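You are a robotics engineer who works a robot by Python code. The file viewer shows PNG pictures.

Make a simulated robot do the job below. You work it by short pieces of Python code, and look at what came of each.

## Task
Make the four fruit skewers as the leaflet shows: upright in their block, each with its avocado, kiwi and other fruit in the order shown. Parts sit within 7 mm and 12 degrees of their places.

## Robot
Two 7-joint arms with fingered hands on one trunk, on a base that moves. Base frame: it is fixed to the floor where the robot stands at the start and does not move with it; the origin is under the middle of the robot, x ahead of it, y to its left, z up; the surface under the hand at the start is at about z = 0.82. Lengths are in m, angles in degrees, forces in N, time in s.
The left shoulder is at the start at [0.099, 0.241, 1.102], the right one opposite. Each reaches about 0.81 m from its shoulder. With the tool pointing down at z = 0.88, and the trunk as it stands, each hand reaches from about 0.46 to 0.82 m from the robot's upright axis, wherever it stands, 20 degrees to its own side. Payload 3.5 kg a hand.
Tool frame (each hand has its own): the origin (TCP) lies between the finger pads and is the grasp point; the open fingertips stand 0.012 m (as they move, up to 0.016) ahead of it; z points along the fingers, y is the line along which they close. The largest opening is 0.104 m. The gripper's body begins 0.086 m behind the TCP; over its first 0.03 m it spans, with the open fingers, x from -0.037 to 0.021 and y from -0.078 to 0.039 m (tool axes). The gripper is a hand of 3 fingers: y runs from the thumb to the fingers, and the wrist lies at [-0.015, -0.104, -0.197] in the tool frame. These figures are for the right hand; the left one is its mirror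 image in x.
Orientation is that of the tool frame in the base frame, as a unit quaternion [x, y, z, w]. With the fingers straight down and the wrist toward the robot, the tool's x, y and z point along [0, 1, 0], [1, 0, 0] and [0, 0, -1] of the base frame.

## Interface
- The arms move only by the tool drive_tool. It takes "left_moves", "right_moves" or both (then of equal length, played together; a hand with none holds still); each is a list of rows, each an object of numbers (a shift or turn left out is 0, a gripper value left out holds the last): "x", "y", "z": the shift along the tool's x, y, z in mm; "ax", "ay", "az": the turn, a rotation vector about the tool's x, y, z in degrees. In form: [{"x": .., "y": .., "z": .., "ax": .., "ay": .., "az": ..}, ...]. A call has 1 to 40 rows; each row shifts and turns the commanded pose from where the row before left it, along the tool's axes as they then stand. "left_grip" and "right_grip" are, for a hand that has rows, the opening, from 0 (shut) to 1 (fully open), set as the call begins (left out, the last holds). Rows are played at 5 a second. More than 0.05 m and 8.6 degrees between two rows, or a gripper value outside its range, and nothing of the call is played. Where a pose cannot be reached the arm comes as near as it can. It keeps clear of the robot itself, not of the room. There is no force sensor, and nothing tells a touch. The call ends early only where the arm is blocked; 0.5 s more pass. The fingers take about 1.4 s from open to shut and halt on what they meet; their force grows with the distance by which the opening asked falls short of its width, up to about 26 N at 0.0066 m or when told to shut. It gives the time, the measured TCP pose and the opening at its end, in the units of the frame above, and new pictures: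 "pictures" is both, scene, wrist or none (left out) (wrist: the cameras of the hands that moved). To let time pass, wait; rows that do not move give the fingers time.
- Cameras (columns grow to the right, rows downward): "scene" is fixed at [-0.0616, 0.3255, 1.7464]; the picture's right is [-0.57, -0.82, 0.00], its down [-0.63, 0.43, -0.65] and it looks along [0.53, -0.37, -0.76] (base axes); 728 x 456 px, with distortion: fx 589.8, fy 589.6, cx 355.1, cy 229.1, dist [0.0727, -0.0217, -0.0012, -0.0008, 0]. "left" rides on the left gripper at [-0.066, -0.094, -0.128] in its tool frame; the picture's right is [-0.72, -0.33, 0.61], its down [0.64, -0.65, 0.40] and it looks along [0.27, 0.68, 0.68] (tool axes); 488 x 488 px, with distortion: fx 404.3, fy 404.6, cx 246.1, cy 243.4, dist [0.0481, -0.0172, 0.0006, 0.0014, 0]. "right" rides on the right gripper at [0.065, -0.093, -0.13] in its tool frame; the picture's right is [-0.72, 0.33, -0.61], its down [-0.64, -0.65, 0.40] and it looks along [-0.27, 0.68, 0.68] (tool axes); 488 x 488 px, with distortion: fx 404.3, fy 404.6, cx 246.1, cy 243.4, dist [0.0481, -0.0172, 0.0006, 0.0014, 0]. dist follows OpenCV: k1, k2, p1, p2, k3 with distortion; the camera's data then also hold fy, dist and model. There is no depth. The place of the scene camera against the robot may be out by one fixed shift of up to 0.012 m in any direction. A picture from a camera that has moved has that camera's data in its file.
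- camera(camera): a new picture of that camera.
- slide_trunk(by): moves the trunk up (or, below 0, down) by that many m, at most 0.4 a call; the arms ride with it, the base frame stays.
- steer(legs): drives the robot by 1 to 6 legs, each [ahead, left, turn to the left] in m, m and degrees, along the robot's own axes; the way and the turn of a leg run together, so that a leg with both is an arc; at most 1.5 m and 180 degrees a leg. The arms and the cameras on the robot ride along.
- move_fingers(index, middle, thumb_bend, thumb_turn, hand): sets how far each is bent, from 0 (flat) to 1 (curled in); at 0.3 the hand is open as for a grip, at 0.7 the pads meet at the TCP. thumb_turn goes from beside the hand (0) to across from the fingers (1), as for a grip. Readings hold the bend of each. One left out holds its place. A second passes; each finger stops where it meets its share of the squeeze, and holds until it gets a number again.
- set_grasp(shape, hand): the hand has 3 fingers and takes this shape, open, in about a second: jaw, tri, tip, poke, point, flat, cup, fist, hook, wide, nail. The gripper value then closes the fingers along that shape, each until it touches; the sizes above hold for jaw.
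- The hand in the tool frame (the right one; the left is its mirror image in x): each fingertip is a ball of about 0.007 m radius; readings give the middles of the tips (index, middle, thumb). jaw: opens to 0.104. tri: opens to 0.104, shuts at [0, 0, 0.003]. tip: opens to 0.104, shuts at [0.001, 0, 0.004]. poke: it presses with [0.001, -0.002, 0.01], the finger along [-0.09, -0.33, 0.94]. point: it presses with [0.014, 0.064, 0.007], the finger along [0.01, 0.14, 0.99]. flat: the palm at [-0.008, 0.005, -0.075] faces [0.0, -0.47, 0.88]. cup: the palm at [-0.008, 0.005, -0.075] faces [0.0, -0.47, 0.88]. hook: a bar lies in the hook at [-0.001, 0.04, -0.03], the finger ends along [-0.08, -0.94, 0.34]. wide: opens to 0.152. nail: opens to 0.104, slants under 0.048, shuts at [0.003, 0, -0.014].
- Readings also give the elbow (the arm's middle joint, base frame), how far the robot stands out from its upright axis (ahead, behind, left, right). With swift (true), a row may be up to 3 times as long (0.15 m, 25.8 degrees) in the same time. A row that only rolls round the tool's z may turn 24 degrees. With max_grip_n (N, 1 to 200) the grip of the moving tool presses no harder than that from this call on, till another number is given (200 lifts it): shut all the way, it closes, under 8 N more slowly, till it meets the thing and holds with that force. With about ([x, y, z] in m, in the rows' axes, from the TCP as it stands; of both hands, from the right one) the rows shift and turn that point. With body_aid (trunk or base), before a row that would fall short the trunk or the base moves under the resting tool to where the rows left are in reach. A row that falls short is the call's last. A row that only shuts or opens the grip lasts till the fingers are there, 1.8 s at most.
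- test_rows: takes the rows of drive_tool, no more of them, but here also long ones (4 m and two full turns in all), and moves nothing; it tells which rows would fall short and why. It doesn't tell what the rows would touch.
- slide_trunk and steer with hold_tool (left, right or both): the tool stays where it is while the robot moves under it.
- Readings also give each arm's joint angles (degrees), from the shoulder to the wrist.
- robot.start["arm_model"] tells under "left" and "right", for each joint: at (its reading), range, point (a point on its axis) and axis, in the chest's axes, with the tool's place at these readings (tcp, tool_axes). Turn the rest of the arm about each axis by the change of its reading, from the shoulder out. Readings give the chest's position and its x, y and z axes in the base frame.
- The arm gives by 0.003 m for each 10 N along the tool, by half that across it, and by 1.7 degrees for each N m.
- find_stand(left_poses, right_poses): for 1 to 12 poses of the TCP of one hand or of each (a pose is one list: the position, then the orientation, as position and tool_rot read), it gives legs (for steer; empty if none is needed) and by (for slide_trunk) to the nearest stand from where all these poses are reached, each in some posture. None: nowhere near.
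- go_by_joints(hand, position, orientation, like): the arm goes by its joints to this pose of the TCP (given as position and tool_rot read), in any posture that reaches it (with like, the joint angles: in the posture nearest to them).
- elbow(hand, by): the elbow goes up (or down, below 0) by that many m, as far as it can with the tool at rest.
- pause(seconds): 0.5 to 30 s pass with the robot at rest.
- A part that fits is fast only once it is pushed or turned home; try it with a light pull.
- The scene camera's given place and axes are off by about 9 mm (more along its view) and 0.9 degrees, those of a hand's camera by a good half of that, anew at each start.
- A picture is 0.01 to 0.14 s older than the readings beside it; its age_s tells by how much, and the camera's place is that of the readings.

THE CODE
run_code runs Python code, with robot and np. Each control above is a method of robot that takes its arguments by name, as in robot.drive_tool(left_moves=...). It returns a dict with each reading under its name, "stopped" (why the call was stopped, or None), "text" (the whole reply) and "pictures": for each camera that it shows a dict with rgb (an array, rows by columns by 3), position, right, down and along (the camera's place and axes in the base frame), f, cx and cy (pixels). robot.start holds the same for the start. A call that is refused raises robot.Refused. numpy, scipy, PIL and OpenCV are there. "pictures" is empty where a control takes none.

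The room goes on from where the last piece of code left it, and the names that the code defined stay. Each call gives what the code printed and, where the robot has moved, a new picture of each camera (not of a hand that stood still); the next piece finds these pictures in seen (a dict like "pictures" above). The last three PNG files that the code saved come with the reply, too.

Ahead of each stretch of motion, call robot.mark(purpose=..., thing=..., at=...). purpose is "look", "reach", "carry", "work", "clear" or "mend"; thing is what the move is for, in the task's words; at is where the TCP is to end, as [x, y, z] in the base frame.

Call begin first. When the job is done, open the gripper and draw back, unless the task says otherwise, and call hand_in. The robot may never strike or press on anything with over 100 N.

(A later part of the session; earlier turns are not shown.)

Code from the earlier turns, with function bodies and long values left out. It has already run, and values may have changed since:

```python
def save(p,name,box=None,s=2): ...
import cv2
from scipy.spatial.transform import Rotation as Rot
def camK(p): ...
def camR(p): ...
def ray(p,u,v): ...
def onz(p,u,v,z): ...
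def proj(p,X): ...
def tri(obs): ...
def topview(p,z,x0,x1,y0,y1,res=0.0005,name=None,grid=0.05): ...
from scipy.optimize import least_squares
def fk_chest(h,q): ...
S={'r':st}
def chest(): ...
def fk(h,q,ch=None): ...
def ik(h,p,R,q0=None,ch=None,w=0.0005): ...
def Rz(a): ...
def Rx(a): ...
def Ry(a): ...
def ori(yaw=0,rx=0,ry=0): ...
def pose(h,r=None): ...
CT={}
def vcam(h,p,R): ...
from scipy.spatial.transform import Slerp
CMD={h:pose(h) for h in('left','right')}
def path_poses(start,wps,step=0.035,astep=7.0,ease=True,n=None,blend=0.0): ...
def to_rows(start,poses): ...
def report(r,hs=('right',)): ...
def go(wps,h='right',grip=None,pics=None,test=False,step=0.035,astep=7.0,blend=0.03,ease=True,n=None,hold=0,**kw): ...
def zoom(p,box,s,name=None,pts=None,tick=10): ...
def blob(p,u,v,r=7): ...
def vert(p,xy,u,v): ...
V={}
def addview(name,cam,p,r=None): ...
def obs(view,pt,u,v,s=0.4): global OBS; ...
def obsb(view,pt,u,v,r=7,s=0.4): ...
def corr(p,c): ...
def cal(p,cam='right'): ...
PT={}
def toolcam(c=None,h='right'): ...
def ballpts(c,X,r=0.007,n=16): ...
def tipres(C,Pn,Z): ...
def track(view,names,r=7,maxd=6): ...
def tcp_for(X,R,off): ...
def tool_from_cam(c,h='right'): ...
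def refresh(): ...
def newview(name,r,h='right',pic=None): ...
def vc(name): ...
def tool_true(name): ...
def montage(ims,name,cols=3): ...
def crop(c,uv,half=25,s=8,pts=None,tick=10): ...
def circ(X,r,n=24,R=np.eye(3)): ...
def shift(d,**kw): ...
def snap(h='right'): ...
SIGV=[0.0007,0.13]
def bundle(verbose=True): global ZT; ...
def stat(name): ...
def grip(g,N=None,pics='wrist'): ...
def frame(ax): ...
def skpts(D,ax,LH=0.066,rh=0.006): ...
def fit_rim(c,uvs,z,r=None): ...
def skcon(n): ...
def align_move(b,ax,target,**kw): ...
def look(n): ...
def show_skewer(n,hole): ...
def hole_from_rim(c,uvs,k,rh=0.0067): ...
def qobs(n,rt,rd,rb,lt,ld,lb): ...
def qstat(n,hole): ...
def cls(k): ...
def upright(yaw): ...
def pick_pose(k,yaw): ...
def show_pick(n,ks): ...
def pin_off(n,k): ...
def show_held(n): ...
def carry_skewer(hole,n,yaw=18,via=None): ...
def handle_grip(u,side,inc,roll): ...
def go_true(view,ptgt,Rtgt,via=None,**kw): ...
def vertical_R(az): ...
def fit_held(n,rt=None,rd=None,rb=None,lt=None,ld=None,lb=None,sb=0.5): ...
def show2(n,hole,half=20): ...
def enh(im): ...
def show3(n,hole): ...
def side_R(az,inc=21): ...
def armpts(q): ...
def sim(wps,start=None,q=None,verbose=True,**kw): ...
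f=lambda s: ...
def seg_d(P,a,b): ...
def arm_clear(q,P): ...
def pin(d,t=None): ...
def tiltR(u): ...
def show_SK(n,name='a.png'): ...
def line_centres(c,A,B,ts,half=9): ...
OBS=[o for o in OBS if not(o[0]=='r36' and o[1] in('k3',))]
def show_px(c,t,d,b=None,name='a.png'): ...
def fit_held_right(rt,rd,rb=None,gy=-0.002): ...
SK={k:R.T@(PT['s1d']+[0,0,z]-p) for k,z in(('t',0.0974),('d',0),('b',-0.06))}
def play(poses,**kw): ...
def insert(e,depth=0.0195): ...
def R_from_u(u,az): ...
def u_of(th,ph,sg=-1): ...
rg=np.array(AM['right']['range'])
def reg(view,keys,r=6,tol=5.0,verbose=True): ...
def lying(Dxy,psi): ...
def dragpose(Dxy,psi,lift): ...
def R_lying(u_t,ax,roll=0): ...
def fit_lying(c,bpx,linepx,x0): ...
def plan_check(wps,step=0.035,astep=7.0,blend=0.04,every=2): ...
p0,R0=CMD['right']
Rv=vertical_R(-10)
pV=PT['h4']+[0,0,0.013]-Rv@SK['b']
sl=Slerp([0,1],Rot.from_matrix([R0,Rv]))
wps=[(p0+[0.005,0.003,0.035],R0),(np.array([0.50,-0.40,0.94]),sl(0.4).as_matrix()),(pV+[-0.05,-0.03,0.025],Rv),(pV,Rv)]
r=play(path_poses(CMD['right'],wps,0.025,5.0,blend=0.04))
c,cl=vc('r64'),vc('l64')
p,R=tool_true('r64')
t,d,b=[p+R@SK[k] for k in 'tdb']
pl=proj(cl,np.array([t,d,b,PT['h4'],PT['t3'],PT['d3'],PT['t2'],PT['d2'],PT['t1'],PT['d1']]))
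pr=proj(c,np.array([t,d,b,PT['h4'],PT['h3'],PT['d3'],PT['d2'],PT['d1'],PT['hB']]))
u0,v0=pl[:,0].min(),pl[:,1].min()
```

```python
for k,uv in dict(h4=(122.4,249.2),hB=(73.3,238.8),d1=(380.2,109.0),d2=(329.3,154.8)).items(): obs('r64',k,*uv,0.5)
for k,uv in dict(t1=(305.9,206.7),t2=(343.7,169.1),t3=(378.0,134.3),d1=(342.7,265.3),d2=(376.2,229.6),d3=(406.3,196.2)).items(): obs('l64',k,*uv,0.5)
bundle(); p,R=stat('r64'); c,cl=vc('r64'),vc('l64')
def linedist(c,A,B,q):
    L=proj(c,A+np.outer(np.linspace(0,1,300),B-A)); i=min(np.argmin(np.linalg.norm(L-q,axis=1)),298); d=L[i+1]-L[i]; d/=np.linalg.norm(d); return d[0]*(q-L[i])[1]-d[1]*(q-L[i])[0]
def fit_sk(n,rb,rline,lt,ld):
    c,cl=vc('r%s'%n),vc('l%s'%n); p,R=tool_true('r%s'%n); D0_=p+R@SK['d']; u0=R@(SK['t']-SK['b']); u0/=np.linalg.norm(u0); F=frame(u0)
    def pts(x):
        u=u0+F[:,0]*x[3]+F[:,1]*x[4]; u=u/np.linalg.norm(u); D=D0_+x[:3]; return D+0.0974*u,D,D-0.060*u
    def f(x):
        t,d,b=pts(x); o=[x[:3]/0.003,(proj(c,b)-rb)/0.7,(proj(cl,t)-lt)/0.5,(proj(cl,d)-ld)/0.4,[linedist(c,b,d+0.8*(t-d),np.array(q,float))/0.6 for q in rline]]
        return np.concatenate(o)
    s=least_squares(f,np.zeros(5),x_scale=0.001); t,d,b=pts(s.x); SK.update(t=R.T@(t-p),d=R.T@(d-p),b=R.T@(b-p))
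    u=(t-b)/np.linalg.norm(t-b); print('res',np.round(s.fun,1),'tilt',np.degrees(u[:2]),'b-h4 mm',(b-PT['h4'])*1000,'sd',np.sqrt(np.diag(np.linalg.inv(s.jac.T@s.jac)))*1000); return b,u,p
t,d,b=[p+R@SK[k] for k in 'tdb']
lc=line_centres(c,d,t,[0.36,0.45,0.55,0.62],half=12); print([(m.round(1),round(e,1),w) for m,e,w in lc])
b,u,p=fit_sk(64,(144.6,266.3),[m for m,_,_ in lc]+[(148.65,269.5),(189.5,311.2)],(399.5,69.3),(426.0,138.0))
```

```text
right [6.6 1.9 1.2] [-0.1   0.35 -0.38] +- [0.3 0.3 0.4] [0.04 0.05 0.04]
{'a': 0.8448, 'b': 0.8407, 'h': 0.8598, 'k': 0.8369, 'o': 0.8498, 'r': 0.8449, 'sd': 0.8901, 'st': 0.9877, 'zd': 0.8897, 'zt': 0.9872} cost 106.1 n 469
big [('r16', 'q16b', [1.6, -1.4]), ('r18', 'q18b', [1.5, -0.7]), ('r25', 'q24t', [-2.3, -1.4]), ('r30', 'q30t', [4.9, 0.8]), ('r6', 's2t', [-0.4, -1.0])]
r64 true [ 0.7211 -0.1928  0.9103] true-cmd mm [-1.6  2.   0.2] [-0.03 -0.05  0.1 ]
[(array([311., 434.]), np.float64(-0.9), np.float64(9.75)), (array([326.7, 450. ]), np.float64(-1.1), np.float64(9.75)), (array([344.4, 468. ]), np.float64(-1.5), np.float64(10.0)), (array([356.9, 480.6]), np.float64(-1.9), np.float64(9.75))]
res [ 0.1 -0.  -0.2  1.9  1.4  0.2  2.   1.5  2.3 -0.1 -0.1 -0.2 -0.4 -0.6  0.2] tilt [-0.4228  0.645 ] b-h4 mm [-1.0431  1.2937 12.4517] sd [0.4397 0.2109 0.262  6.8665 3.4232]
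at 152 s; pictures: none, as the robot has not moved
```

```python
robot.mark(purpose='carry',thing='fourth skewer to its hole',at=(CMD['right'][0]+[0.001,-0.0013,-0.0095]).round(4).tolist())
r=align_move(b,u,PT['h4']+[0,0,0.003],ptrue=p,n=3); print(r['right_fingertips'])
c,cl=look(65)
p,R=tool_true('r65'); t,d,b=[p+R@SK[k] for k in 'tdb']
pl=proj(cl,np.array([t,d,PT['t3'],PT['d3'],PT['t2'],PT['d2']])); pr=proj(c,np.array([b,PT['h4'],PT['hB'],PT['d2'],PT['d1']])); print(pl.round(1),pr.round(1))
montage([crop(cl,q,14,14,[q],5) for q in pl[:4]]+[enh(crop(c,(pr[0]+pr[1])/2,28,7,None,5)),crop(c,pr[2],14,14,[pr[2]],5),crop(c,pr[3],24,8,[pr[3]],5),crop(c,pr[4],24,8,[pr[4]],5)],'a.png',cols=4)
```

```text
right t 152.8 stop None p [ 0.7243 -0.1953  0.9012] err mm [0.3 1.3 0.4] deg [-0.29  0.04  0.1 ] w 0.0147 q [95.1, 45.7, -102.7, 92.6, -4.6, -19.8, -1.1]
[[0.0061, 0.01, 0.0044], [-0.0107, 0.0053, 0.0023], [-0.0013, -0.0186, 0.0029]]
[[400.5  76.6]
 [427.1 144. ]
 [377.1 135.6]
 [405.4 197.4]
 [342.8 170.4]
 [375.4 230.9]] [[145.8 267.2]
 [139.7 257.6]
 [ 97.4 251.1]
 [342.  159.3]
 [390.8 111.9]]
at 153 s; pictures: scene, right, a.png
```

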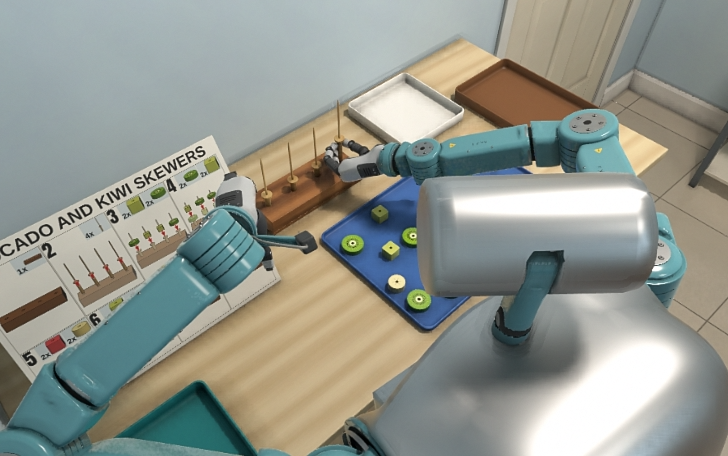

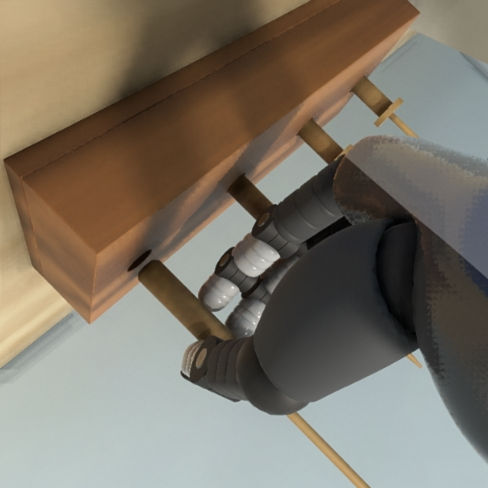

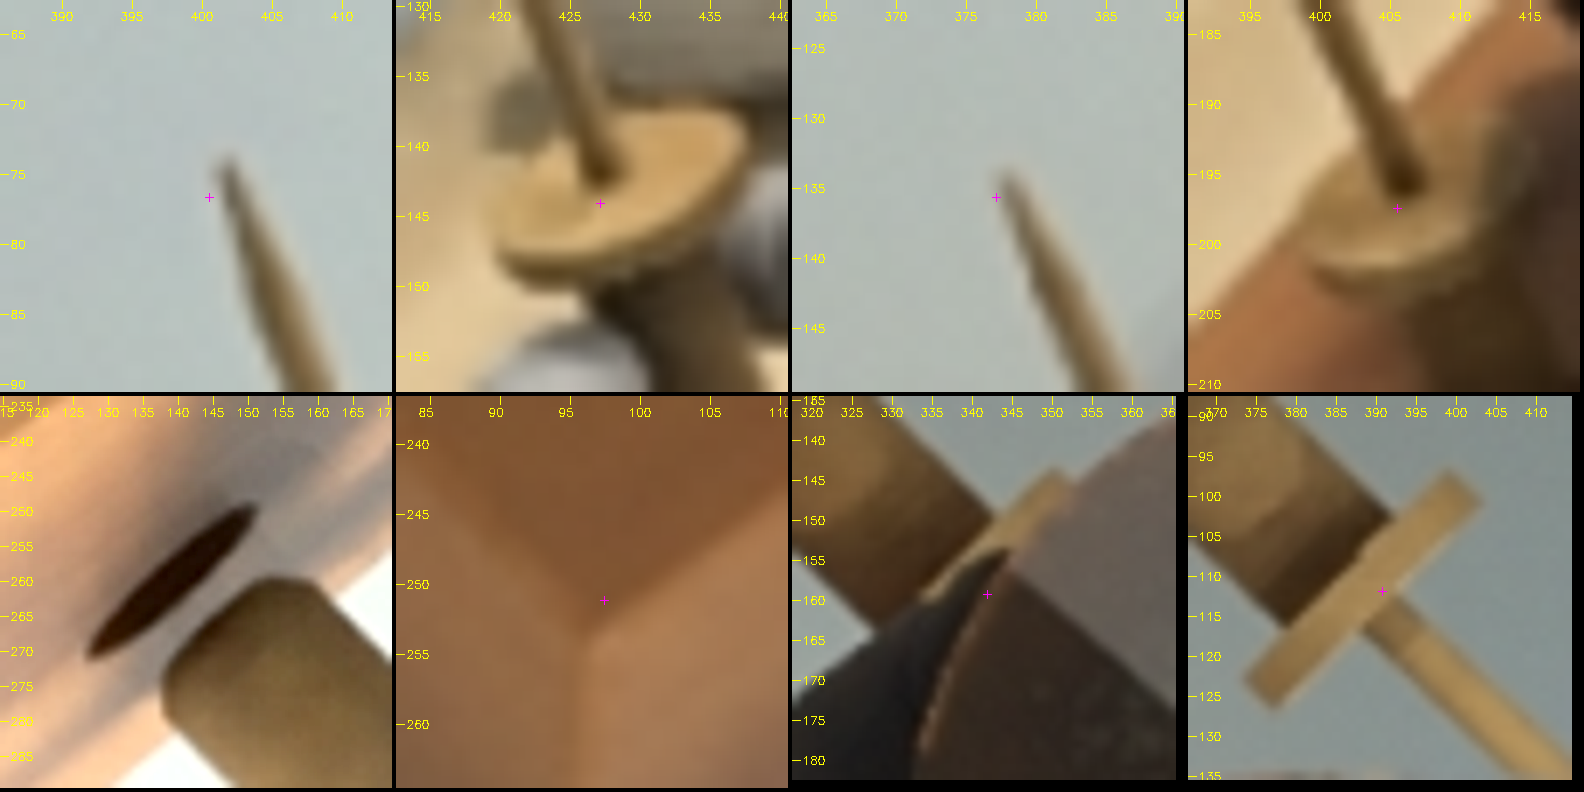

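```python
for k,uv in dict(h4=(139.1,260.2),hB=(96.4,253.6),d1=(390.2,113.6),t3=(420.5,366)).items():
    if k!='t3': obs('r65',k,*uv,0.5)
for k,uv in dict(t1=(305.9,206.7),t2=(343.7,169.1),t3=(378.0,134.3),d1=(342.7,265.3),d2=(376.2,229.6),d3=(406.3,196.2)).items(): obs('l65',k,*uv,0.5)
bundle(False); p,R=stat('r65'); c,cl=vc('r65'),vc('l65')
t,d,b=[p+R@SK[k] for k in 'tdb']
lc=line_centres(c,d,t,[0.36,0.45,0.55,0.62],half=12); print([(round(e,1),w) for m,e,w in lc])
b,u,p=fit_sk(65,(144.6,266.3),[m for m,_,_ in lc]+[(148.65,269.5),(189.5,311.2)],(401.7,73.9),(427.9,142.2))
```

```text
r65 true [ 0.7233 -0.1944  0.9022] true-cmd mm [-0.7  2.2  1.4] [-0.29  0.03  0.18]
[(np.float64(-0.2), np.float64(10.0)), (np.float64(-0.4), np.float64(9.75)), (np.float64(-0.2), np.float64(10.0)), (np.float64(-0.4), np.float64(9.75))]
res [-0.3 -0.1  0.1  2.2  1.7  0.5  3.   1.7  2.2 -0.2 -0.4 -0.2 -0.4 -0.5  0.3] tilt [0.0756 0.2371] b-h4 mm [ 0.0445 -0.1382  4.3582] sd [0.4423 0.2137 0.2639 6.9312 3.4674]
at 153 s; pictures: none, as the robot has not moved
```

```python
e=b-PT['h4']; p0,R0=CMD['right']; tot=0.0035+0.013
robot.mark(purpose='work',thing='fourth skewer into the block',at=(p0+[0,0,-tot]).round(4).tolist())
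r=play([(p0+[0,0,-z],R0) for z in (0.0015,0.004,0.007,0.011,0.0145,tot)]); print(r['right_fingertips'])
c,cl=look(66)
montage([enh(zoom(c,(90,210,260,380),5,None,None,10)),zoom(cl,(370,60,480,230),5,None,None,10)],'a.png')
```

```text
right t 154.5 stop None p [ 0.7217 -0.1954  0.884 ] err mm [-2.3  1.2 -0.3] deg [-0.36  0.06  0.19] w 0.0147 q [91.2, 45.3, -100.2, 91.1, -7.9, -19.3, -0.3]
[[0.0061, 0.01, 0.0044], [-0.0107, 0.0053, 0.0023], [-0.0013, -0.0186, 0.0029]]
at 154 s; pictures: scene, right, a.png
```

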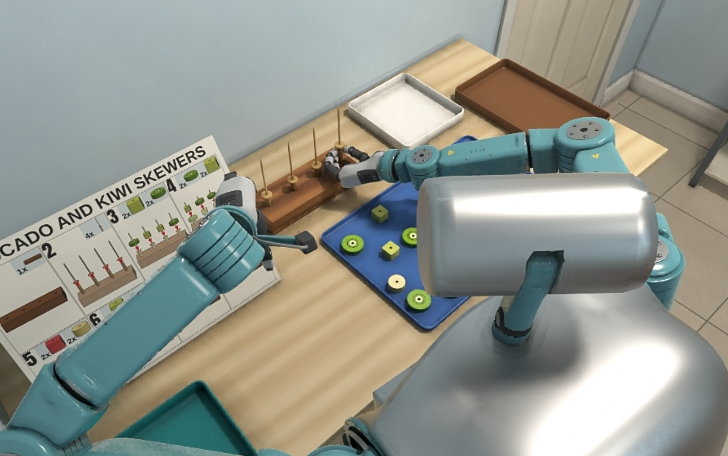

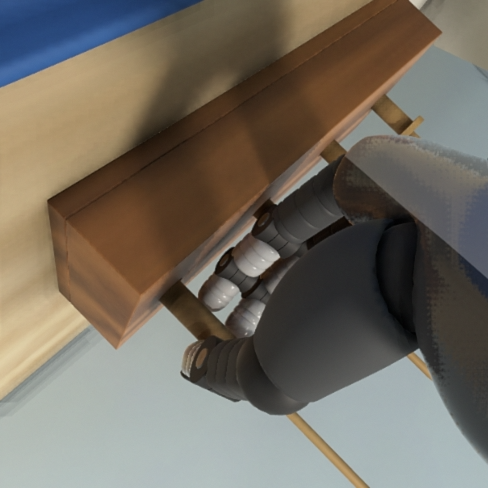

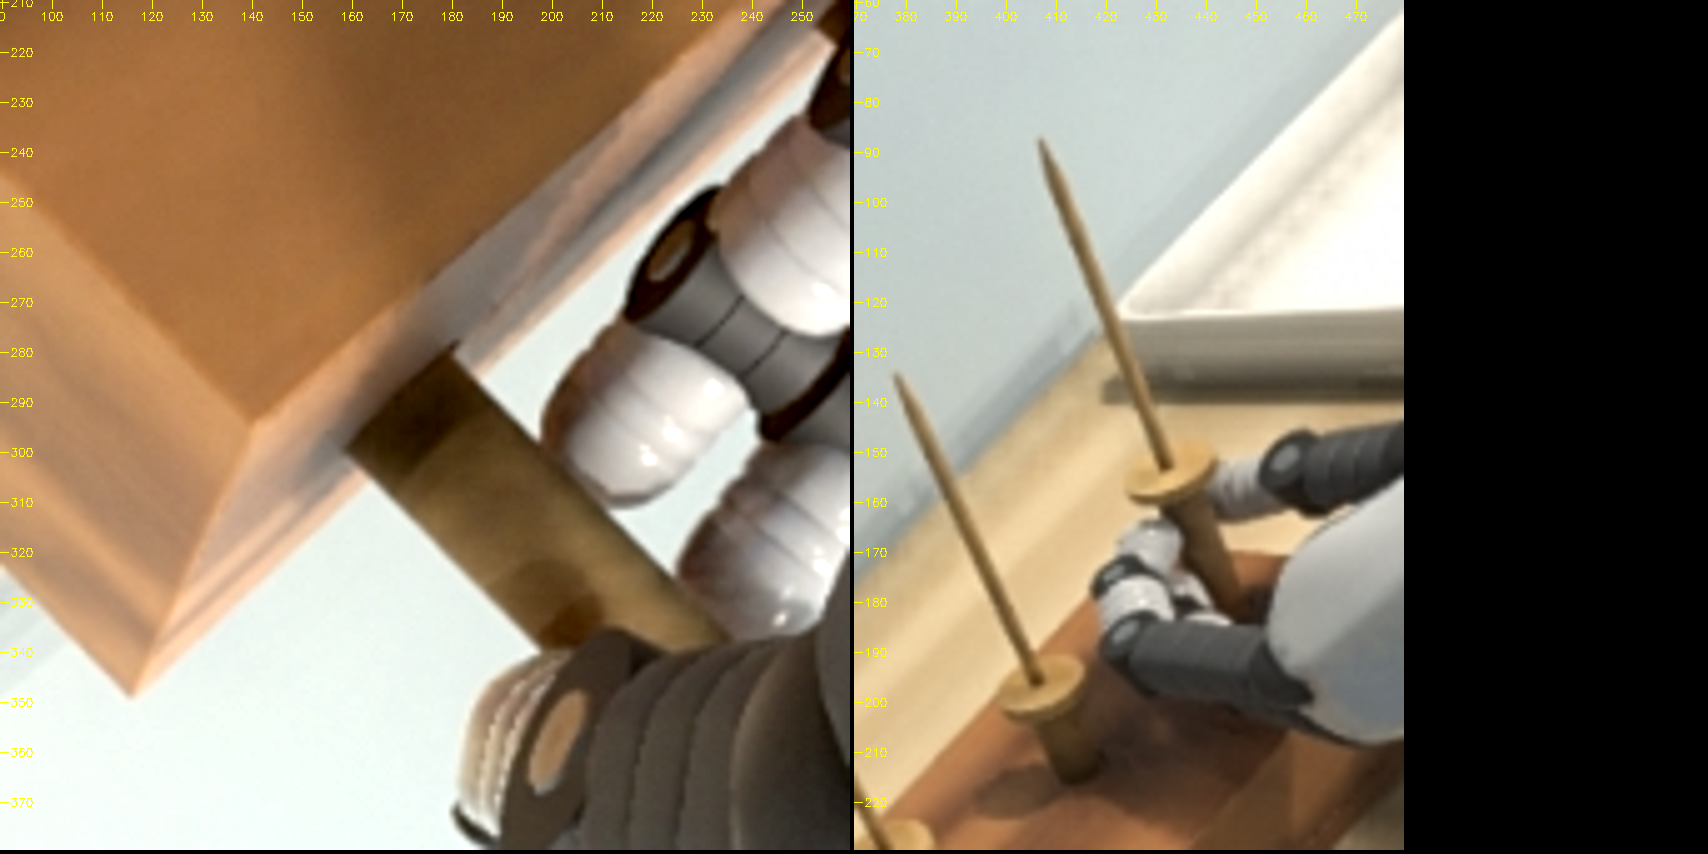

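```python
p0,R0=CMD['right']; side=R0[:,1]*[1,1,0]; side/=np.linalg.norm(side)
robot.mark(purpose='clear',thing='fourth skewer',at=(p0-side*0.005+[0,0,0.002]).round(4).tolist())
r=play([(p0-side*s+[0,0,z],R0) for s,z in ((1e-5,0),(0.0003,0.0002),(0.002,0.001),(0.004,0.0017),(0.005,0.002))],right_grip=0.28,max_grip_n=8); print(r['right_fingertips'])
c,cl=look(67)
montage([enh(zoom(c,(90,210,300,420),4,None,None,10)),zoom(cl,(370,60,480,230),5,None,None,10)],'a.png')
```

```text
right t 156.6 stop None p [ 0.7231 -0.1999  0.8893] err mm [-0.3  1.6  3. ] deg [-0.46 -0.1   0.14] w 0.027 q [91.7, 46.1, -100.5, 91.5, -7.6, -18.9, -0.5]
[[0.0051, 0.0217, 0.0042], [-0.0119, 0.0221, 0.0041], [-0.0006, -0.0225, 0.003]]
at 157 s; pictures: scene, right, a.png
```

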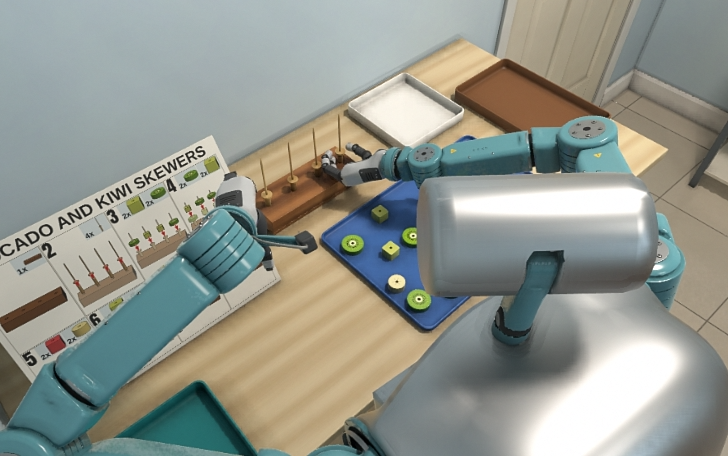

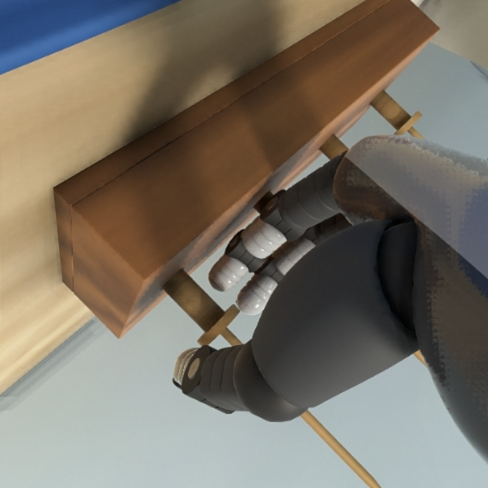

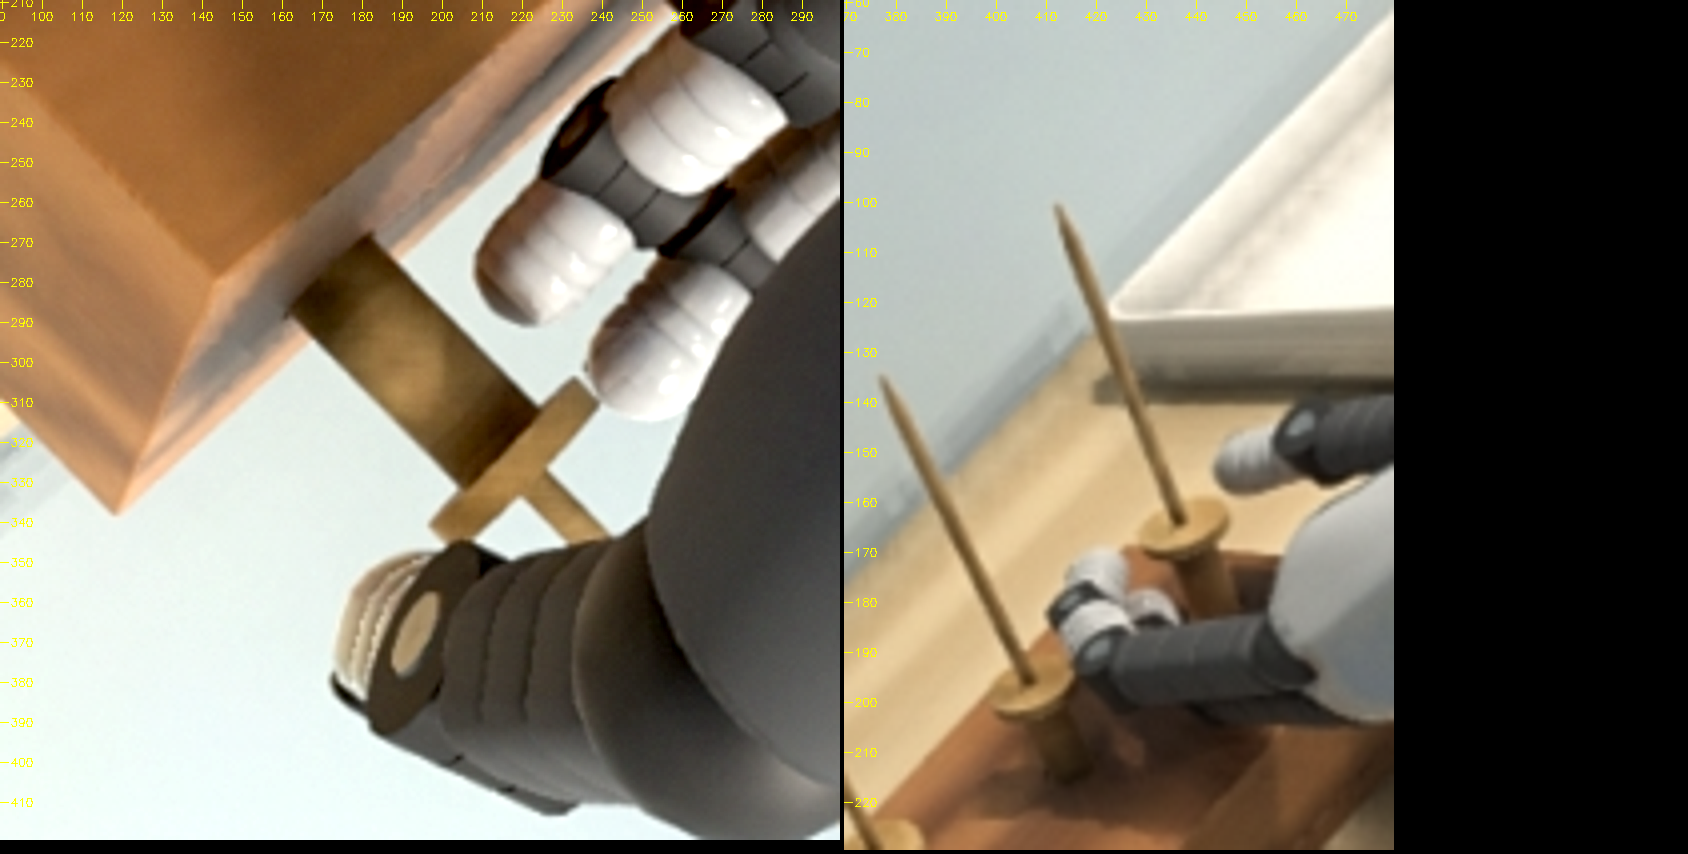

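```python
ims=[]
for v,k in [('r56','b4'),('r57','b4'),('r47','k2'),('r47','a2'),('r59','a5'),('r60','r1')]:
    c=vc(v); uv=proj(c,PT[k]); 
    im=crop(c,uv,12,16,proj(c,circ(PT[k]+(onz(c,*blob(c,uv[0],uv[1],8)[:2],PT[k][2])-PT[k]),0.0025,16)),5); ims.append(im)
montage(ims,'a.png')
tc=toolcam()
def onx(c,u,v,x):
    d=ray(c,u,v); o=np.array(c['position']); return o+d*(x-o[0])/d[0]
for nm,pts in dict(r67=[(172.5,380),(183,393),(193,367)],r63=[(180,372),(188,381),(201,357)]).items():
    print(nm,V[nm]['r']['right_fingertips'][2],[[onx(tc,u,v,x).round(4).tolist() for x in (0.004,0.008)] for u,v in pts])
print([k for k in V])
```

```text
r67 [-0.0006, -0.0225, 0.003] [[[0.004, -0.0286, 0.0094], [0.008, -0.0331, -0.0009]], [[0.004, -0.0364, -0.0049], [0.008, -0.0404, -0.0141]], [[0.004, -0.0258, -0.003], [0.008, -0.0305, -0.0123]]]
r63 [-0.0004, -0.0189, 0.0029] [[[0.004, -0.0259, 0.0062], [0.008, -0.0306, -0.0038]], [[0.004, -0.0317, -0.0044], [0.008, -0.036, -0.0136]], [[0.004, -0.0221, -0.0056], [0.008, -0.0271, -0.0148]]]
['r0', 'r1', 'l0', 'l1', 's1', 'r2', 'r3', 'r4', 'r5', 'r6', 'r7', 'l7', 'r8', 'l8', 'r9', 'l9', 'r10', 'l10', 'r11', 'l11', 'r12', 'l12', 'r13', 'r14', 'r15', 'l15', 'r16', 'l16', 's16', 'r17', 'r18', 'l18', 'r19', 'l19', 'r20', 'l20', 'r21', 'l21', 'r22', 'l22', 'r23', 'l23', 'r24', 'r25', 'r26', 'r27', 'r28', 'l28', 'r29', 'r30', 'r31', 'r32', 'r33', 'r34', 'r35', 'r36', 'r37', 'r38', 'r39', 'r40', 'r41', 'l41', 'r42', 'l42', 'r43', 'l43', 'r44', 'l44', 'r45', 'r46', 'r47', 'r48', 'r49', 'r50', 'r51', 'r52', 'r53', 'r54', 'r55', 'r56', 'r57', 'r58', 'r59', 'r60', 'r61', 'r62', 'r63', 'r64', 'l64', 'r65', 'l65', 'r66', 'l66', 'r67', 'l67']
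at 157 s; pictures: a.png
```

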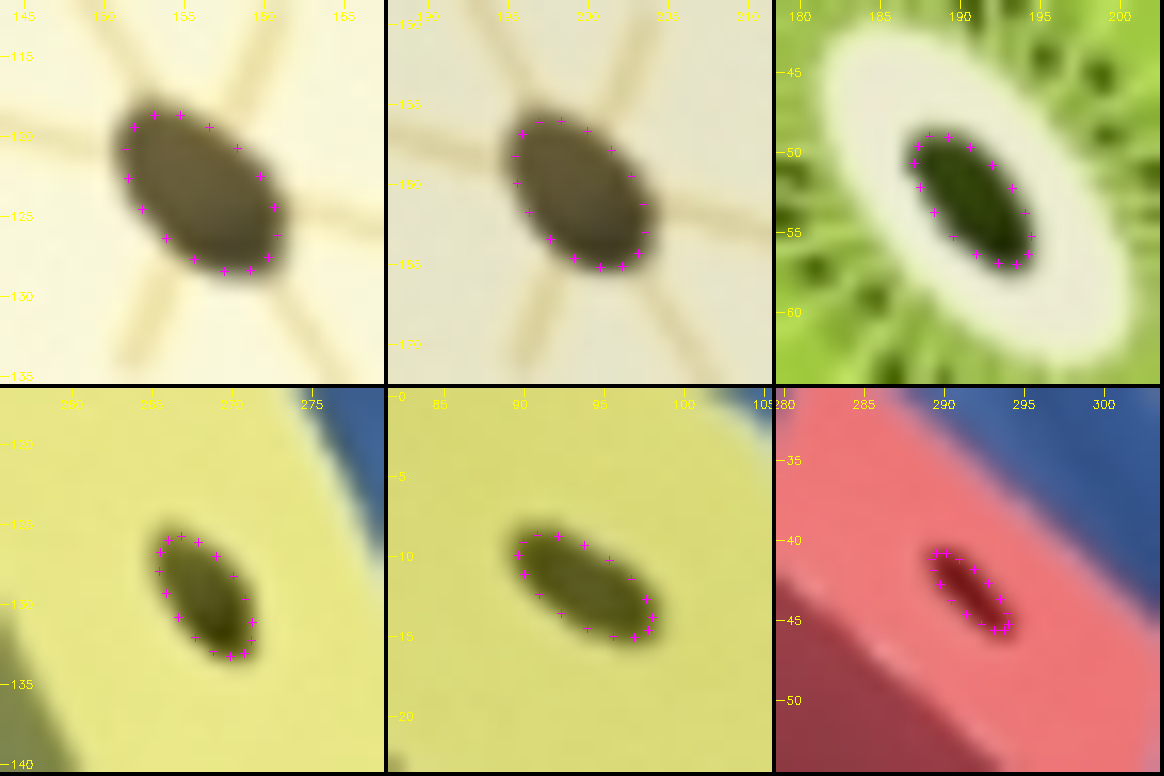

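```python
cubes=['a1','a2','a3','a4','a5','a6','r1','r2']
def patch(c,X,half=0.022,res=0.0002): return topview(c,X[2],X[0]-half,X[0]+half,X[1]-half,X[1]+half,res,None,0)
ims=[]
for k in cubes:
    vs=[o[0] for o in OBS if o[1]==k and o[0][0] in 'rl']
    def score(v):
        c=vc(v); d=PT[k]-c['position']; n=np.linalg.norm(d); uv=proj(c,PT[k]); return (-d[2]/n)/n*(1 if 25<uv.min() and uv.max()<463 else 0.2)
    vs=sorted(vs,key=lambda v:-score(v))[:3]; print(k,PT[k].round(4),vs,len([o for o in OBS if o[1]==k]))
    for v in (vs+vs+vs)[:3]:
        im=patch(vc(v),PT[k]).copy(); cv2.putText(im,k+' '+v,(2,14),0,0.5,(255,255,255),1); ims.append(im)
montage(ims,'a.png',cols=6)
```

```text
a1 [ 0.5433 -0.4809  0.8448] ['r29', 'r24', 'r0'] 11
a2 [ 0.4861 -0.4341  0.8448] ['r3', 'r45', 'r46'] 24
a3 [ 0.5106 -0.3124  0.8449] ['r0', 'r14', 'r13'] 18
a4 [ 0.5714 -0.1925  0.8448] ['r17', 'r18', 'r1'] 13
a5 [ 0.4192 -0.3037  0.8449] ['r14', 'r13', 'r34'] 11
a6 [ 0.4819 -0.1479  0.845 ] ['r35', 'r14', 'r13'] 10
r1 [ 0.5628 -0.3288  0.845 ] ['r0', 'r2', 'r1'] 16
r2 [ 0.4164 -0.2194  0.8449] ['r35', 'r24', 'r13'] 3
at 157 s; pictures: a.png
```

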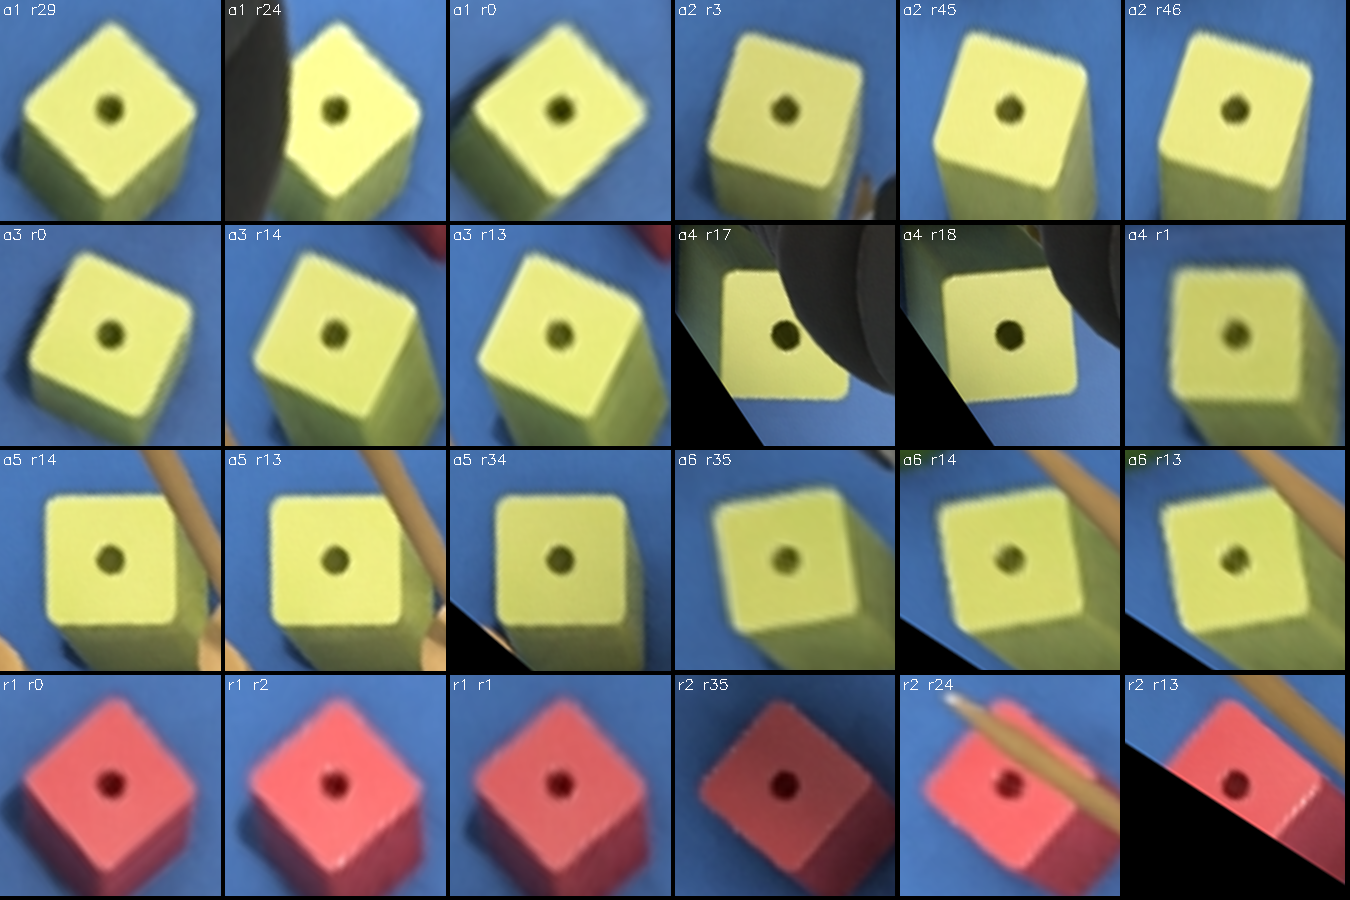

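```python
def cube_fit(c,X,y0=None,Rf=np.eye(3),half=0.013,free_xy=False,sides=(0,1,2,3)):
    """heading of a cube's top face (centre X, frame Rf) from the edge contrast"""
    im=cv2.GaussianBlur(np.asarray(c['rgb']).astype(np.float32),(0,0),0.6); t=np.linspace(-0.009,0.009,19)
    def sc(y):
        s=0
        for k in sides:
            a=np.radians(y+90*k); n=Rf@[np.cos(a),np.sin(a),0]; e=Rf@[-np.sin(a),np.cos(a),0]
            A=proj(c,X+n*(half-0.0007)+np.outer(t,e)).astype(np.float32); B=proj(c,X+n*(half+0.0007)+np.outer(t,e)).astype(np.float32)
            g=lambda P:cv2.remap(im,P[:,:1].copy(),P[:,1:].copy(),cv2.INTER_LINEAR)[:,0]
            s+=np.sqrt(np.linalg.norm(g(A)-g(B),axis=1)).mean()
        return s
    ys=np.arange(-45,45,0.5) if y0 is None else np.arange(y0-15,y0+15,0.25); v=np.array([sc(y) for y in ys]); w=np.clip(v-(v.max()-0.25*(v.max()-np.median(v))),0,None)
    return float((ys*w).sum()/w.sum()),float(v.max()/np.median(v))
YAW={}
for k,v,y0 in [('a1','r29',44),('a2','r45',-17),('a3','r14',-26),('a4','r18',4),('a5','r34',0),('a6','r14',10),('r1','r2',43),('r2','r35',50)]:
    YAW[k]=cube_fit(vc(v),PT[k],y0)[0]
print(YAW, 'block',np.degrees(np.arctan2(*(PT['h4']-PT['h1'])[[0,1]]*[1,-1])))
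WID=dict(k=0.044,a=0.026,r=0.026,b=0.032); HGT=dict(k=0.012,a=0.020,r=0.020,b=0.016)
LEFT=['k1','k2','k3','k4','k5','k6','a1','a2','a3','a4','a5','a6','r1','r2','b1','b4']
def outline(k):
    X=PT[k][:2]
    if k[0] in 'kb': return circ(np.r_[X,0],WID[k[0]]/2,40)[:,:2]
    t=np.linspace(-0.013,0.013,10); s=np.vstack([np.c_[t,t*0+0.013],np.c_[t,t*0-0.013],np.c_[t*0+0.013,t],np.c_[t*0-0.013,t]]); return X+s@Rz(YAW[k])[:2,:2].T
def seg(a,b,n=60): return np.linspace(a,b,n)
hc=[np.array(q) for q in [(0.3751,-0.4679),(0.4047,-0.4644)]]; hd=np.array([-np.sin(np.radians(6.5)),np.cos(np.radians(6.5))])*0.19
HOLDER=np.vstack([seg(hc[0],hc[1]),seg(hc[0],hc[0]+hd),seg(hc[1],hc[1]+hd),seg(hc[0]+hd,hc[1]+hd)])
def foot_clear(k,yaw,left,extra=0.006):
    w=WID[k[0]]/2+extra; R=ori(yaw)[:2,:2]; cen=PT[k][:2]+R[:,0]*0.0025; out={}
    for name,P in [(j,outline(j)) for j in left if j!=k]+[('holder',HOLDER)]:
        Q=(P-cen)@R; bulge={'k':0.018,'b':0.021,'a':0.024,'r':0.024,'h':0.029}[name[0]]
        d=[]
        for x0,x1,y0,y1 in((-0.020,0.015,w,w+bulge),(-0.010,0.010,-w-bulge,-w)):
            dx=np.maximum(np.maximum(x0-Q[:,0],Q[:,0]-x1),0); dy=np.maximum(np.maximum(y0-Q[:,1],Q[:,1]-y1),0); d.append(np.hypot(dx,dy).min())
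        out[name]=min(d)
    j=min(out,key=out.get); return round(out[j]*1000),j
qn=np.array([143,110,-123,105,104,-68,-42.])
for k in LEFT:
    ys=[-30,-15,0,15,30,45,60,75,90,105] if k[0] in 'kb' else [y for y in YAW[k]+np.array([-90,0,90]) if -60<y<125]
    s=k+': '
    for y in ys:
        q,ep,er=ik('right',np.r_[PT[k][:2],0.838],ori(y),qn); m=np.minimum(q-rg[:,0],rg[:,1]-q).min()
        cl_,j=foot_clear(k,y,LEFT); s+='%d(%s m%d e%d c%d%s) '%(y,'ok' if ep<1 and er<1 else 'NO',m,q[3],cl_,j if cl_<6 else '')
    print(s)
```

```text
{'a1': 43.67955113481591, 'a2': -16.824618022052725, 'a3': -25.535012047830733, 'a4': 4.61265444548424, 'a5': 0.45314282445050846, 'a6': 9.5555245604792, 'r1': 41.56831238818155, 'r2': 49.06418229193978} block 5.294878617136812
k1: -30(ok m31 e104 c32) -15(ok m29 e103 c19) 0(ok m26 e100 c12) 15(ok m20 e94 c12) 30(ok m22 e87 c14) 45(ok m29 e78 c8) 60(ok m28 e68 c0a1) 75(ok m26 e56 c0a1) 90(ok m26 e42 c3a1) 105(ok m13 e19 c12) 
k2: -30(ok m14 e129 c13) -15(ok m15 e128 c24) 0(ok m17 e125 c23) 15(ok m15 e120 c15) 30(ok m14 e114 c6) 45(ok m16 e108 c4a3) 60(ok m20 e100 c5a3) 75(ok m25 e93 c4a3) 90(ok m29 e86 c0a2) 105(ok m29 e79 c0a2) 
k3: -30(ok m15 e128 c19) -15(ok m12 e131 c11) 0(ok m11 e132 c1r2) 15(ok m13 e130 c0r2) 30(ok m17 e126 c2r2) 45(ok m22 e121 c8) 60(ok m25 e115 c0a6) 75(ok m29 e108 c0a6) 90(ok m34 e101 c0a6) 105(ok m34 e94 c0a6) 
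k4: -30(ok m21 e106 c39) -15(ok m28 e111 c38) 0(ok m30 e113 c27) 15(ok m29 e114 c14) 30(ok m31 e112 c6) 45(ok m35 e108 c6) 60(ok m33 e102 c10) 75(ok m35 e94 c20) 90(ok m41 e86 c31) 105(ok m35 e77 c32) 
k5: -30(ok m0 e142 c2b1) -15(NO m0 e143 c0b1) 0(NO m0 e143 c0b1) 15(NO m0 e143 c0b1) 30(NO m0 e143 c0b1) 45(NO m0 e143 c0b1) 60(ok m0 e143 c3k6) 75(ok m5 e138 c0k6) 90(ok m11 e132 c0k6) 105(ok m17 e126 c1k6) 
k6: -30(NO m0 e143 c6) -15(NO m0 e143 c4r2) 0(NO m0 e143 c7) 15(NO m0 e143 c15) 30(NO m0 e143 c13) 45(NO m0 e143 c3k5) 60(NO m0 e143 c0k5) 75(ok m3 e140 c0k5) 90(ok m9 e134 c0k5) 105(ok m15 e128 c0k5) 
a1: -46(ok m27 e102 c14) 43(ok m28 e72 c5k1) 
a2: -16(ok m16 e120 c14) 73(ok m26 e80 c0k2) 
a3: -25(ok m19 e124 c0r1) 64(ok m27 e98 c12) 
a4: 4(ok m32 e111 c29) 94(ok m32 e72 c37) 
a5: 0(ok m0 e143 c0holder) 90(ok m23 e109 c15) 
a6: 9(ok m13 e130 c14) 99(ok m38 e99 c0k3) 
r1: -48(ok m30 e107 c4a3) 41(ok m24 e94 c17) 
r2: -40(ok m3 e140 c14) 49(ok m9 e134 c9) 
b1: -30(ok m2 e133 c6) -15(ok m6 e137 c0k5) 0(ok m3 e140 c0k5) 15(ok m2 e141 c0k5) 30(ok m3 e140 c0k5) 45(ok m6 e137 c0k5) 60(ok m11 e132 c6) 75(ok m17 e126 c14) 90(ok m23 e120 c20) 105(ok m29 e114 c18) 
b4: -30(ok m0 e122 c0holder) -15(ok m3 e119 c5holder) 0(ok m10 e114 c17) 15(ok m14 e108 c22) 30(ok m13 e100 c15) 45(ok m11 e92 c15) 60(ok m14 e84 c17) 75(ok m19 e77 c14) 90(ok m25 e70 c14) 105(ok m24 e64 c3holder)
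at 157 s; pictures: none, as the robot has not moved
```

```python
print(SIGV)
GZ=dict(k=0.8378,a=0.8400,r=0.8400,b=0.8388)
def gpose(k,yaw):
    R=ori(yaw); return np.r_[PT[k][:2],GZ[k[0]]]+R[:,0]*0.0025,R
def gopen(k,extra=0.006): return (WID[k[0]]+2*extra)/0.104
PINS=lambda:np.vstack([PT['h%d'%i]+np.outer(np.linspace(0,0.128,9),[0,0,1]) for i in (1,2,3,4)])
def check(ps,every=3):
    q=np.array(S['r']['right_joint angles'],float); P=PINS()
    for k,(pp,RR) in enumerate(ps):
        q,ep,er=ik('right',pp,RR,q); _,_,pts=fk('right',q)
        if k%every==0 or k==len(ps)-1: print(k,pp.round(3),np.round(q).astype(int),'elb',pts[3].round(2),'camz',(pp+RR@CT['right'][0])[2].round(3),'clr',round(arm_clear(q,P),3),round(ep,1))
    t=robot.test_rows(right_moves=to_rows(CMD['right'],ps)); print(t['text'].split('\n')[0][:600]); return t
p0,R0=CMD['right']; F=R0[:,2]*[1,1,0]; F/=np.linalg.norm(F)
pg,Rg=gpose('k1',10); sl=Slerp([0,1],Rot.from_matrix([R0,Rg]))
wps=[(p0-F*0.012+[0,0,0.007],R0),(p0-F*0.05+[0,0,0.022],R0),(np.array([0.615,-0.30,0.925]),sl(0.5).as_matrix()),(pg+[0,0,0.05],Rg),(pg+[0,0,0.002],Rg)]
ps=path_poses(CMD['right'],wps,0.028,7.0,blend=0.03); print(len(ps)); check(ps,2);
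```

```text
[0.0007, 0.13]
21
0 [ 0.714 -0.2    0.892] [  92   48 -101   95   -7  -20   -1] elb [ 0.32 -0.44  1.06] camz 0.877 clr 0.061 0.0
2 [ 0.673 -0.2    0.908] [  95   53 -103  107   -3  -29   -1] elb [ 0.3  -0.46  1.07] camz 0.895 clr 0.101 0.0
4 [ 0.656 -0.226  0.913] [  97   57 -102  112    7  -35    3] elb [ 0.29 -0.48  1.08] camz 0.909 clr 0.113 0.0
6 [ 0.641 -0.252  0.918] [  99   60 -101  115   16  -39    8] elb [ 0.27 -0.49  1.09] camz 0.927 clr 0.124 0.0
8 [ 0.627 -0.279  0.922] [102  64 -99 117  27 -43  11] elb [ 0.26 -0.5   1.1 ] camz 0.948 clr 0.136 0.0
10 [ 0.613 -0.305  0.922] [104  67 -98 116  38 -45  14] elb [ 0.24 -0.51  1.1 ] camz 0.969 clr 0.149 0.0
12 [ 0.601 -0.334  0.914] [105  70 -97 114  48 -46  17] elb [ 0.23 -0.51  1.1 ] camz 0.983 clr 0.166 0.0
14 [ 0.589 -0.362  0.905] [105  73 -97 110  59 -47  17] elb [ 0.22 -0.52  1.11] camz 0.996 clr 0.187 0.0
16 [ 0.577 -0.39   0.896] [105  75 -96 105  70 -48  17] elb [ 0.21 -0.52  1.1 ] camz 1.008 clr 0.214 0.0
18 [ 0.567 -0.413  0.877] [104  76 -97  99  79 -49  17] elb [ 0.2  -0.53  1.1 ] camz 1.006 clr 0.239 0.0
20 [ 0.566 -0.415  0.84 ] [100  75 -99  98  77 -43  18] elb [ 0.2  -0.53  1.09] camz 0.969 clr 0.24 0.0
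every row is in reach
at 157 s; pictures: scene
```

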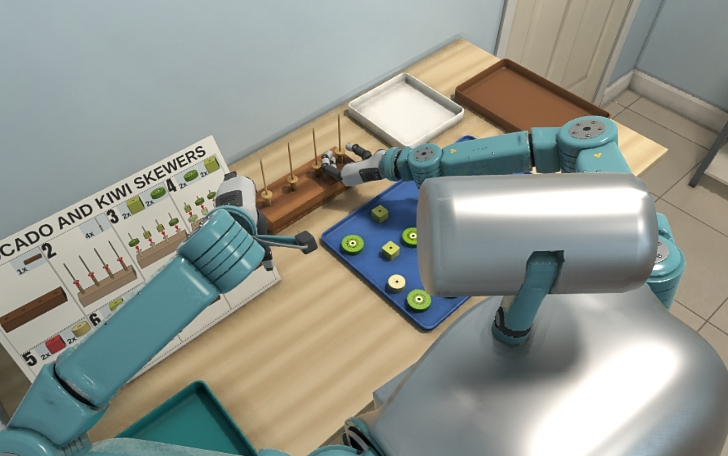

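```python
wps=[(p0-F*0.012+[0,0,0.007],R0),(p0-F*0.05+[0,0,0.022],R0),(np.array([0.615,-0.30,0.925]),sl(0.5).as_matrix()),(pg+[0,0,0.06],Rg),(pg+[0,0,0.03],Rg)]
ps=path_poses(CMD['right'],wps,0.028,7.0,blend=0.03)
robot.mark(purpose='reach',thing='kiwi slice',at=pg.round(4).tolist())
r=play(ps,pictures='wrist')
c=newview('r68',r); cl=newview('l68',r,'left',snap('left'))
pl=proj(cl,np.array([PT[k] for k in ('t1','t2','t3','d1','d2','d3')]+[PT['h4']+[0,0,0.1273],PT['h4']+[0,0,0.03]]))
zoom(cl,(290,85,470,300),5,'a.png',pl,10);
```

```text
right t 161.1 stop None p [ 0.5639 -0.414   0.866 ] err mm [-2.2  1.  -1.8] deg [ 0.07  0.09 -0.02] w 0.027 q [103.5, 76.0, -98.2, 98.5, 78.8, -46.9, 17.2]
at 161 s; pictures: scene, right, a.png
```

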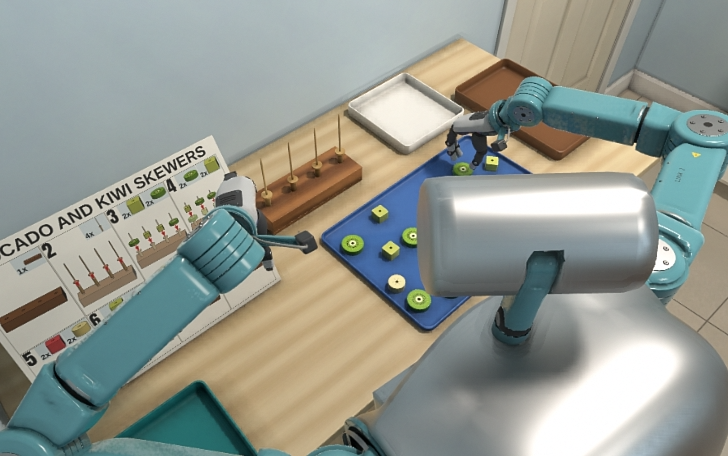

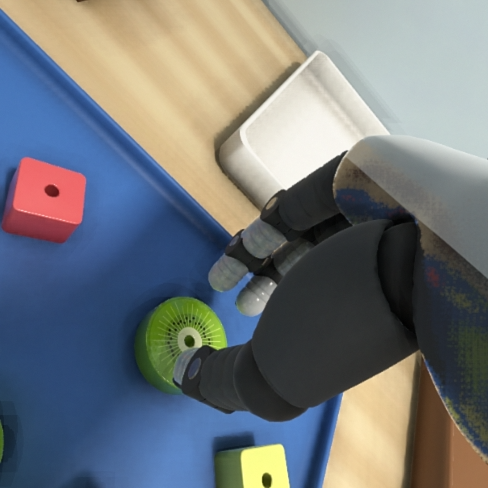

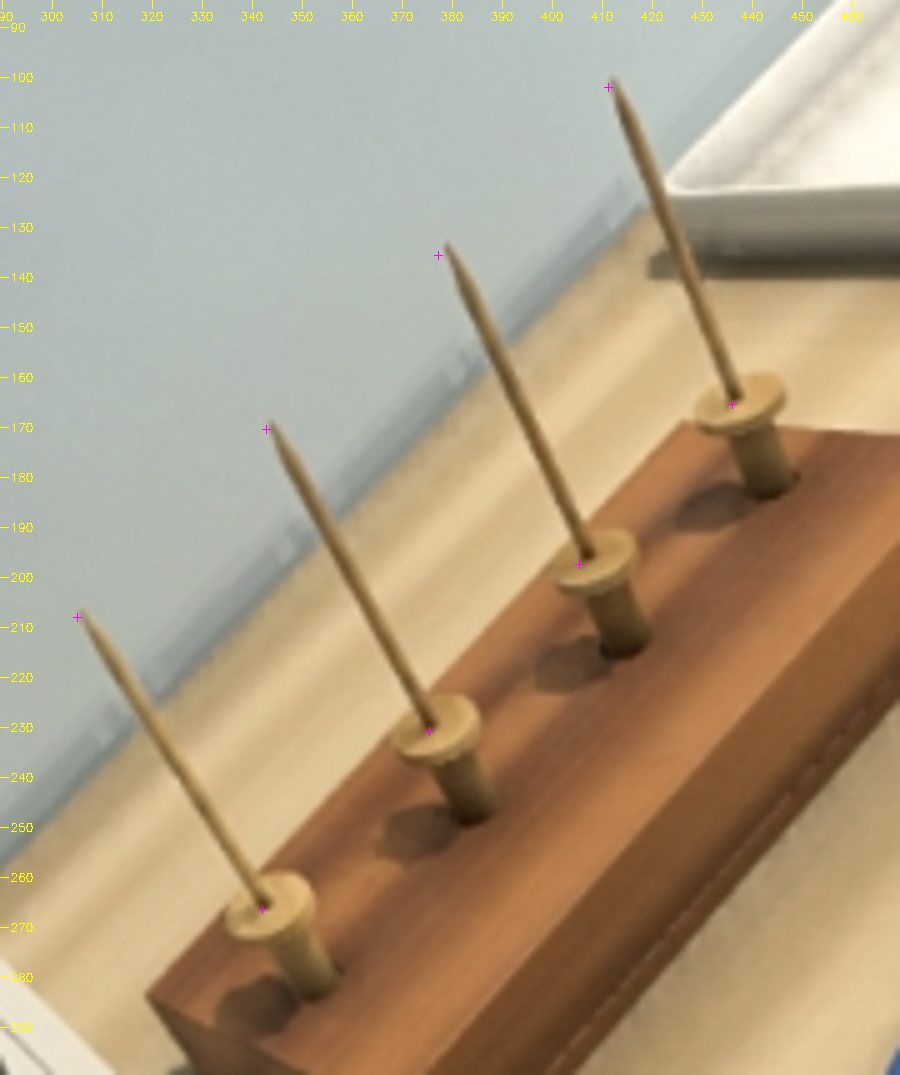

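```python
from matplotlib.path import Path as _P
```

```text
Traceback (most recent call last):
  File "code155", line 1, in <module>
    from matplotlib.path import Path as _P
ModuleNotFoundError: No module named 'matplotlib'
at 161 s; pictures: none, as the robot has not moved
```

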